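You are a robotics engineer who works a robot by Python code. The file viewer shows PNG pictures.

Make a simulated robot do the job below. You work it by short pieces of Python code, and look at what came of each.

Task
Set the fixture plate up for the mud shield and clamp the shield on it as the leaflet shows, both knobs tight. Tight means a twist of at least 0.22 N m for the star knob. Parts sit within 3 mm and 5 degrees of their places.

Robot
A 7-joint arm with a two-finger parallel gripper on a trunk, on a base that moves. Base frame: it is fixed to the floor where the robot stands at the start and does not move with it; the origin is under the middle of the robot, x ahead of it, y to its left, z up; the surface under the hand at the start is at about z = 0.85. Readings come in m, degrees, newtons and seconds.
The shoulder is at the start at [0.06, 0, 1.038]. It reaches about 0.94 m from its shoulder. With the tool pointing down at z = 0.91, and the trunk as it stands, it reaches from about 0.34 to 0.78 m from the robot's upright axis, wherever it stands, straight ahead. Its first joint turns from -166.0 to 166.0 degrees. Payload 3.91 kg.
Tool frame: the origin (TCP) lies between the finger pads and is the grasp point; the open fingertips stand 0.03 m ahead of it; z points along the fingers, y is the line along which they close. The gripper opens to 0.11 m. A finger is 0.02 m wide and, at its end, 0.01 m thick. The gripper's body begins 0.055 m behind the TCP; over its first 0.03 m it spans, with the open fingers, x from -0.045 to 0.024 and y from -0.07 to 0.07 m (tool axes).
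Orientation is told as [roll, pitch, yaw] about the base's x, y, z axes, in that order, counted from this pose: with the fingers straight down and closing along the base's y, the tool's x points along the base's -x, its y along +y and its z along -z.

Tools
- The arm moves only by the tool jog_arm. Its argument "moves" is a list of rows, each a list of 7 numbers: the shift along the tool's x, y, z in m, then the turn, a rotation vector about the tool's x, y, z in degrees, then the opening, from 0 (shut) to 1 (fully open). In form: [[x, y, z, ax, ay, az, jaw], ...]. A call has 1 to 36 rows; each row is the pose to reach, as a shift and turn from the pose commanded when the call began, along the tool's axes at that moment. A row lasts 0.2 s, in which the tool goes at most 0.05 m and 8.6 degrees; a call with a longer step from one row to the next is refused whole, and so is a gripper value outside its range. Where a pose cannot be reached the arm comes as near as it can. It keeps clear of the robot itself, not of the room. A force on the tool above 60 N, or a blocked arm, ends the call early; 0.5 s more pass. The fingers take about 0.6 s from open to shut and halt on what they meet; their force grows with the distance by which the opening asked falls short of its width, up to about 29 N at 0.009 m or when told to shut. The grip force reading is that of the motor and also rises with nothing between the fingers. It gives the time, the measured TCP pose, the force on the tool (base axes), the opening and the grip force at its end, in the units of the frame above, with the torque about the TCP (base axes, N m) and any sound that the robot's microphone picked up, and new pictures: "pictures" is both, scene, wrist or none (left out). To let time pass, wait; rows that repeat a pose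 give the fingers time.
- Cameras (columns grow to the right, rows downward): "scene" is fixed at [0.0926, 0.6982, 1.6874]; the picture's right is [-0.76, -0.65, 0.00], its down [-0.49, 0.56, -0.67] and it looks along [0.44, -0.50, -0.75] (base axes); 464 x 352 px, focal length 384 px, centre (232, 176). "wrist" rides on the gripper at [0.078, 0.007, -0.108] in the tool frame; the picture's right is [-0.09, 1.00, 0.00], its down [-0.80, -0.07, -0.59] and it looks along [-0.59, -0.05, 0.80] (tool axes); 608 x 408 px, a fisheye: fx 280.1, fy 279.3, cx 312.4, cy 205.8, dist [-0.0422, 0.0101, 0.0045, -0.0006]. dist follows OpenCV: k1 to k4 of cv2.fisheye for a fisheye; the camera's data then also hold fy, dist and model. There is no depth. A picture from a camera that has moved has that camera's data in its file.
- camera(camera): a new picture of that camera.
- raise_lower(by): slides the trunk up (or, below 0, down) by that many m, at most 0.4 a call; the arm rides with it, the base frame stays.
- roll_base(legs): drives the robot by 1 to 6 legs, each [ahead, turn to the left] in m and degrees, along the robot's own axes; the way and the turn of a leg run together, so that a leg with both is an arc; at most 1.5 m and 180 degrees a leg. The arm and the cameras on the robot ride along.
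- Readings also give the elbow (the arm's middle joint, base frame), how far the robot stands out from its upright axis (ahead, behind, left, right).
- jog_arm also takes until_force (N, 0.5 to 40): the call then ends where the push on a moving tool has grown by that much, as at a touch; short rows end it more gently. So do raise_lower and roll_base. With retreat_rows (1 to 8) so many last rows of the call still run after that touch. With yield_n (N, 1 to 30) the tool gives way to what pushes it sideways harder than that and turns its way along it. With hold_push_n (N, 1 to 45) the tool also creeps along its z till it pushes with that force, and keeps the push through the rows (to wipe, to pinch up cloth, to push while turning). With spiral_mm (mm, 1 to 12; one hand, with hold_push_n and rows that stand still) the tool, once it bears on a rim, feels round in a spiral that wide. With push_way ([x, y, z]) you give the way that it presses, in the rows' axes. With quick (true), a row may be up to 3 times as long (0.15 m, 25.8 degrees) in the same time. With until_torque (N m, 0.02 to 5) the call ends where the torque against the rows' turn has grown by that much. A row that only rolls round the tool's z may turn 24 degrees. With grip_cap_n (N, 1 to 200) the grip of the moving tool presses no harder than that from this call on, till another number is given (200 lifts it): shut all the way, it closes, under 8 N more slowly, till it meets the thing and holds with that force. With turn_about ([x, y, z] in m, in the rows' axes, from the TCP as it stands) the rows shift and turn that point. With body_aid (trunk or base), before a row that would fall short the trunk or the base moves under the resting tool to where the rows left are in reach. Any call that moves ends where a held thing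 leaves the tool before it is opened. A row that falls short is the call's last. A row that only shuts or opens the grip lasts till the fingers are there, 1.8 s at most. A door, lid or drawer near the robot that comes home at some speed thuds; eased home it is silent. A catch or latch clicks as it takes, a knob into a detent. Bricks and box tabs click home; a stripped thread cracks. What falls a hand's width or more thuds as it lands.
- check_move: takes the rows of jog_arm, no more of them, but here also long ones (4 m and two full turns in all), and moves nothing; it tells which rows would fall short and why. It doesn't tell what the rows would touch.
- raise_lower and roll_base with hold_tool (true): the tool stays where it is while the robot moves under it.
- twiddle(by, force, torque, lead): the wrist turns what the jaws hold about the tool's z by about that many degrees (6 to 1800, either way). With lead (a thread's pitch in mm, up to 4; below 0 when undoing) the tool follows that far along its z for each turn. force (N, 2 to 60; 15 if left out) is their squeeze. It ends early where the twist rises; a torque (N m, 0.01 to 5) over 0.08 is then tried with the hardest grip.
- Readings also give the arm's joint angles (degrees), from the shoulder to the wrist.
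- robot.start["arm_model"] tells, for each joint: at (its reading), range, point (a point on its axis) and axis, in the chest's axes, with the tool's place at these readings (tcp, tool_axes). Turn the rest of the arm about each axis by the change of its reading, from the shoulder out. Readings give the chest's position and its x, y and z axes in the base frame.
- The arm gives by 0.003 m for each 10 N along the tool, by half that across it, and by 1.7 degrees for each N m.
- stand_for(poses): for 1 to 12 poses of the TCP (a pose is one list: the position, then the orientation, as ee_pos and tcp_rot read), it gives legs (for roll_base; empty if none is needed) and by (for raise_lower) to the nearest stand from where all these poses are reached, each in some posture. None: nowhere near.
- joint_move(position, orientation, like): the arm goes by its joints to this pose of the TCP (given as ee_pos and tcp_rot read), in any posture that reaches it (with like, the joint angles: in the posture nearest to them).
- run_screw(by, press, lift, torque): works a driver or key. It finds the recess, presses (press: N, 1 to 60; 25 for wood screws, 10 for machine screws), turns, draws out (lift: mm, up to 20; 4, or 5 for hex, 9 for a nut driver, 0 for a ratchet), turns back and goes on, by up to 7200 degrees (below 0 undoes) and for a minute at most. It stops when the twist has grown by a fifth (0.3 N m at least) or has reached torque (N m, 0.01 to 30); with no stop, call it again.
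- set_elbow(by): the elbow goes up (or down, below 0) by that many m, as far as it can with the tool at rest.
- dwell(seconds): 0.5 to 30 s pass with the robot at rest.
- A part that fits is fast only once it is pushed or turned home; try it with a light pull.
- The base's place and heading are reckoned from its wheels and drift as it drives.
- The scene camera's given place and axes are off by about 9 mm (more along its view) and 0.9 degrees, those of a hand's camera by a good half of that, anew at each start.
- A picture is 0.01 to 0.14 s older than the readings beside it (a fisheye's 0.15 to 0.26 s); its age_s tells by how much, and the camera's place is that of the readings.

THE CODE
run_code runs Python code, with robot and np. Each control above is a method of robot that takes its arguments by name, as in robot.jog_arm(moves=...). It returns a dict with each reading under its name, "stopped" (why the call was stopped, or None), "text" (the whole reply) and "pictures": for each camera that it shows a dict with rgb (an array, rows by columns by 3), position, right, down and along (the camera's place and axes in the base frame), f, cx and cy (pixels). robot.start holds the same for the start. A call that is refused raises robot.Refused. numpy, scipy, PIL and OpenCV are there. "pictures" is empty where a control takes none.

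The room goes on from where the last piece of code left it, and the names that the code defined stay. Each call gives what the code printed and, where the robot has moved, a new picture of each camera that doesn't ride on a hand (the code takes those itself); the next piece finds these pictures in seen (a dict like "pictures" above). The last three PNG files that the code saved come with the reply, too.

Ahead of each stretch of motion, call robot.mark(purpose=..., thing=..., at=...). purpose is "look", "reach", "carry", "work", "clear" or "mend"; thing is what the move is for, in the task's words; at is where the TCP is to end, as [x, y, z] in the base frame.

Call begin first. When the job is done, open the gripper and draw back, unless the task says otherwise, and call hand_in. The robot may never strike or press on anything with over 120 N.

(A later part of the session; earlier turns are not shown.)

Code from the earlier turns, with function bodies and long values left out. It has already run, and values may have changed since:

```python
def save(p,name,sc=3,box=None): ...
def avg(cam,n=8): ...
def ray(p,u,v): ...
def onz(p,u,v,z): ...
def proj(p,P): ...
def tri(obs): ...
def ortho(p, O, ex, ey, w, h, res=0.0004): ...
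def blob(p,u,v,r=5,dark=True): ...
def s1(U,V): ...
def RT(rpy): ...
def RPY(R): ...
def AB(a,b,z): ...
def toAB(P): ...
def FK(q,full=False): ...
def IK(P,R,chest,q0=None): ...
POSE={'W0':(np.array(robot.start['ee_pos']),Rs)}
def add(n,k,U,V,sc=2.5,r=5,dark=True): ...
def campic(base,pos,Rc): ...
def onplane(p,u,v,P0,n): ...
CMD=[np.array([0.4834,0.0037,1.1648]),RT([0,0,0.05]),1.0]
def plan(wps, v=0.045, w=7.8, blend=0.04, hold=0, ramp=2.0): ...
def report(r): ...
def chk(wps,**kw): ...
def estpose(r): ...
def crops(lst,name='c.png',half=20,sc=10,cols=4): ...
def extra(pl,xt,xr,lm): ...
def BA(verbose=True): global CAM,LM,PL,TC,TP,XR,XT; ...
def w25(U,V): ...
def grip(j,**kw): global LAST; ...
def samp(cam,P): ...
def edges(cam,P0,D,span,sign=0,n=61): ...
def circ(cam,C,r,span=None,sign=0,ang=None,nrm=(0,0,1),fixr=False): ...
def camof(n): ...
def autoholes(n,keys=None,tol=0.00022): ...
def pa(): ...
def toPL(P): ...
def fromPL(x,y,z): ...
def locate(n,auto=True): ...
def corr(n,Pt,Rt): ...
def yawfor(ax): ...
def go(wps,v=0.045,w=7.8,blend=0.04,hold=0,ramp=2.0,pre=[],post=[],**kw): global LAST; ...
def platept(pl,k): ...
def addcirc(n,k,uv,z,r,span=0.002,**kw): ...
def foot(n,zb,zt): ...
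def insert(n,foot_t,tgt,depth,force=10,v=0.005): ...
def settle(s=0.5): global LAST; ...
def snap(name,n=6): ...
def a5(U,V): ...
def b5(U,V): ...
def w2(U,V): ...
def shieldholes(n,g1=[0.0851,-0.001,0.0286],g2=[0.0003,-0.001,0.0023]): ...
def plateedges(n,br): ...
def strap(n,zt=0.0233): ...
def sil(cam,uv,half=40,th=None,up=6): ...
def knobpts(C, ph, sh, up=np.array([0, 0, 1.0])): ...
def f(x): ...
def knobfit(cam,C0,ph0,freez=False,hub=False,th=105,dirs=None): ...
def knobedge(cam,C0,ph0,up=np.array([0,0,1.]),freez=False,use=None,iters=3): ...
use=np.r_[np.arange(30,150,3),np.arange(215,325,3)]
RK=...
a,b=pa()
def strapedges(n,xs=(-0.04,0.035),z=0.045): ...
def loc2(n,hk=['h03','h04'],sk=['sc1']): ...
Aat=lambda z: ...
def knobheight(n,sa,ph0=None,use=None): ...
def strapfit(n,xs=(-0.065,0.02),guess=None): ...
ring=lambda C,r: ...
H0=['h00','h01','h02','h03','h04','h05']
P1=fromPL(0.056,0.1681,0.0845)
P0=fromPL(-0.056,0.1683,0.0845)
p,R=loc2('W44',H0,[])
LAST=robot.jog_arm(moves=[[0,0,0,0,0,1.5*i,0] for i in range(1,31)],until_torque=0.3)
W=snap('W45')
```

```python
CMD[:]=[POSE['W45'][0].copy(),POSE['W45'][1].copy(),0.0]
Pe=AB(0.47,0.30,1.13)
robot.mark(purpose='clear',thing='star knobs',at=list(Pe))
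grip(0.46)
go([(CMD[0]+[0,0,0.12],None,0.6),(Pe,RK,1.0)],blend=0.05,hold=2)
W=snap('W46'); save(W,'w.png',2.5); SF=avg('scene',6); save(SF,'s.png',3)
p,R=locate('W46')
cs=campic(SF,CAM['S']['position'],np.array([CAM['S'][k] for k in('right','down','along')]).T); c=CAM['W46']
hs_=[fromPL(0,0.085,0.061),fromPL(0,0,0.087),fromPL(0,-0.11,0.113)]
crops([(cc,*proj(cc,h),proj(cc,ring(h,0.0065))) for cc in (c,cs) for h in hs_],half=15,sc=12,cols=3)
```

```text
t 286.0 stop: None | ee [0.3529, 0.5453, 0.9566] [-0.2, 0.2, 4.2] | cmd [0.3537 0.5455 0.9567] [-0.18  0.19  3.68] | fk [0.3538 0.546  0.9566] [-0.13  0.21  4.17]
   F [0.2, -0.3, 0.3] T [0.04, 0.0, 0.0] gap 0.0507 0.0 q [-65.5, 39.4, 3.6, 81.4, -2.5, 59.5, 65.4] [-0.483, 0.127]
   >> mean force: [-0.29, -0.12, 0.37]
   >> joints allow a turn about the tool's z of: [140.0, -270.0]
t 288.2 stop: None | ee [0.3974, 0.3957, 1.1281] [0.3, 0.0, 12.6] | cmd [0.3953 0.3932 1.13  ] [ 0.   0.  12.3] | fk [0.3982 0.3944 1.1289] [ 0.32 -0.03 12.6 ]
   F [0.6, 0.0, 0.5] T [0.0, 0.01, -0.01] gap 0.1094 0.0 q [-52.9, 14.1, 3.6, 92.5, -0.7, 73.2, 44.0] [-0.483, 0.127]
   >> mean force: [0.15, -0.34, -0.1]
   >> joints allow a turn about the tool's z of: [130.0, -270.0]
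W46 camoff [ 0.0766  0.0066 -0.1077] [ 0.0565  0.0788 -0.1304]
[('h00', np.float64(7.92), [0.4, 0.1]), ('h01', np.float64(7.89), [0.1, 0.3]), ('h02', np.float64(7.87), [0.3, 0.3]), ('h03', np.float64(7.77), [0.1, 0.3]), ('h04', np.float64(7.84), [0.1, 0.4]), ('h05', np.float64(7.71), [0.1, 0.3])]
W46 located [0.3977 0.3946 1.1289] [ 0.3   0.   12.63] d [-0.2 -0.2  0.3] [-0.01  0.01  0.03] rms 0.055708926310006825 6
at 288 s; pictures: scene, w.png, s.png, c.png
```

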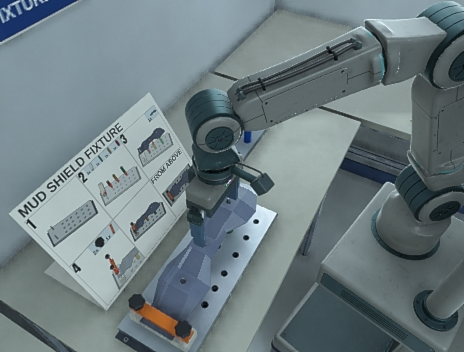

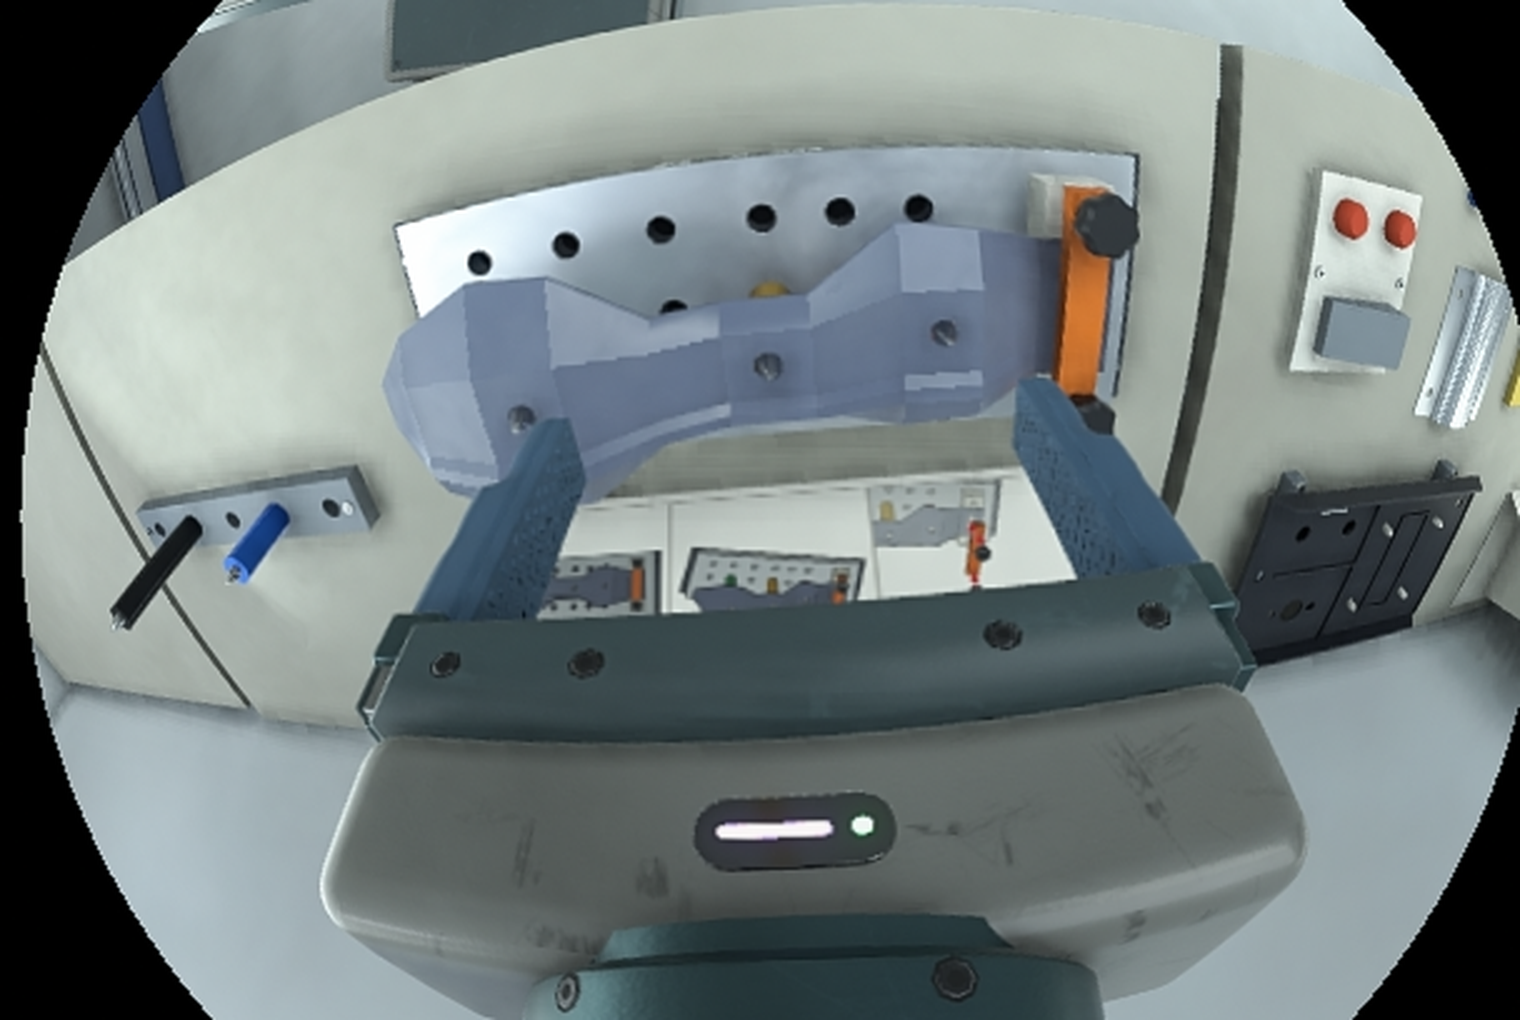

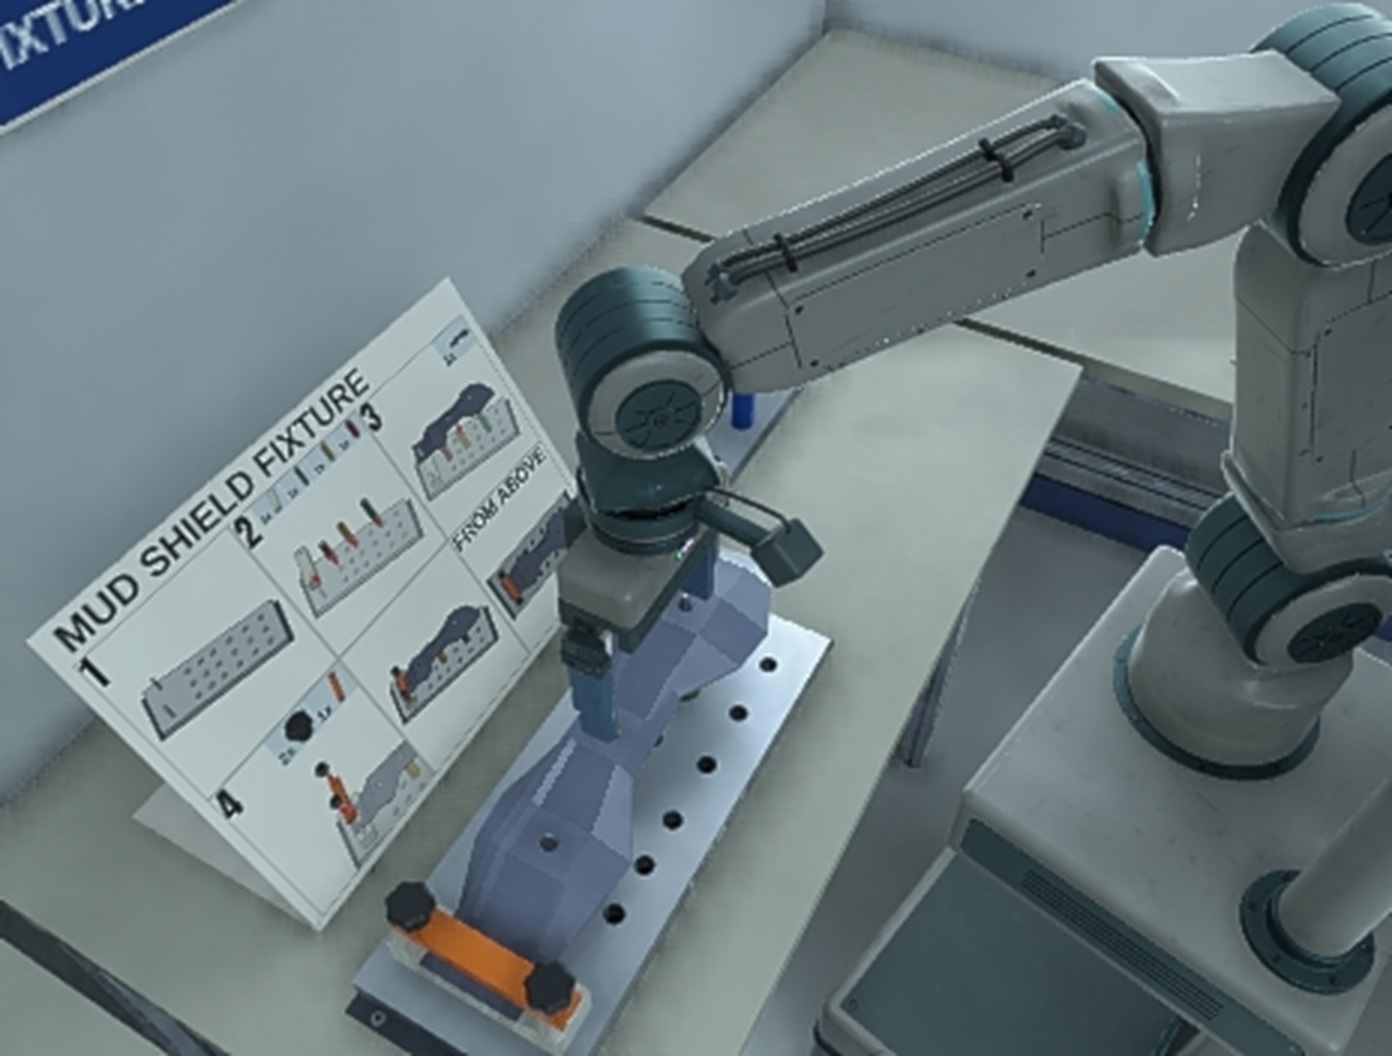

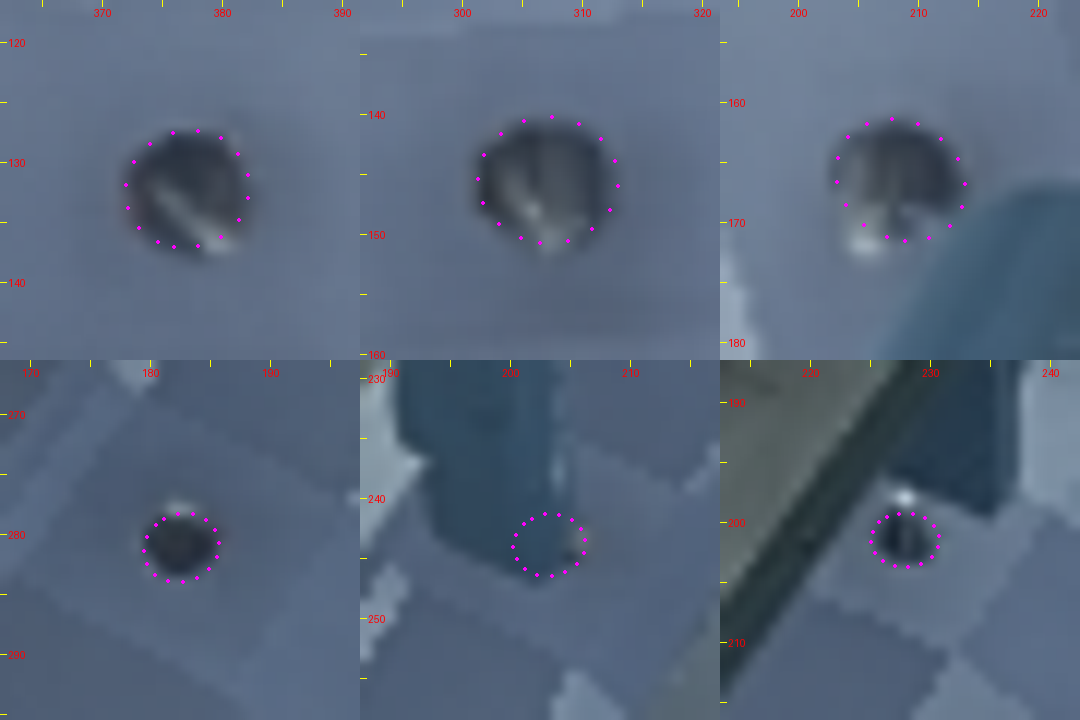

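Request:
hand_in()

```text
Handed in.
```

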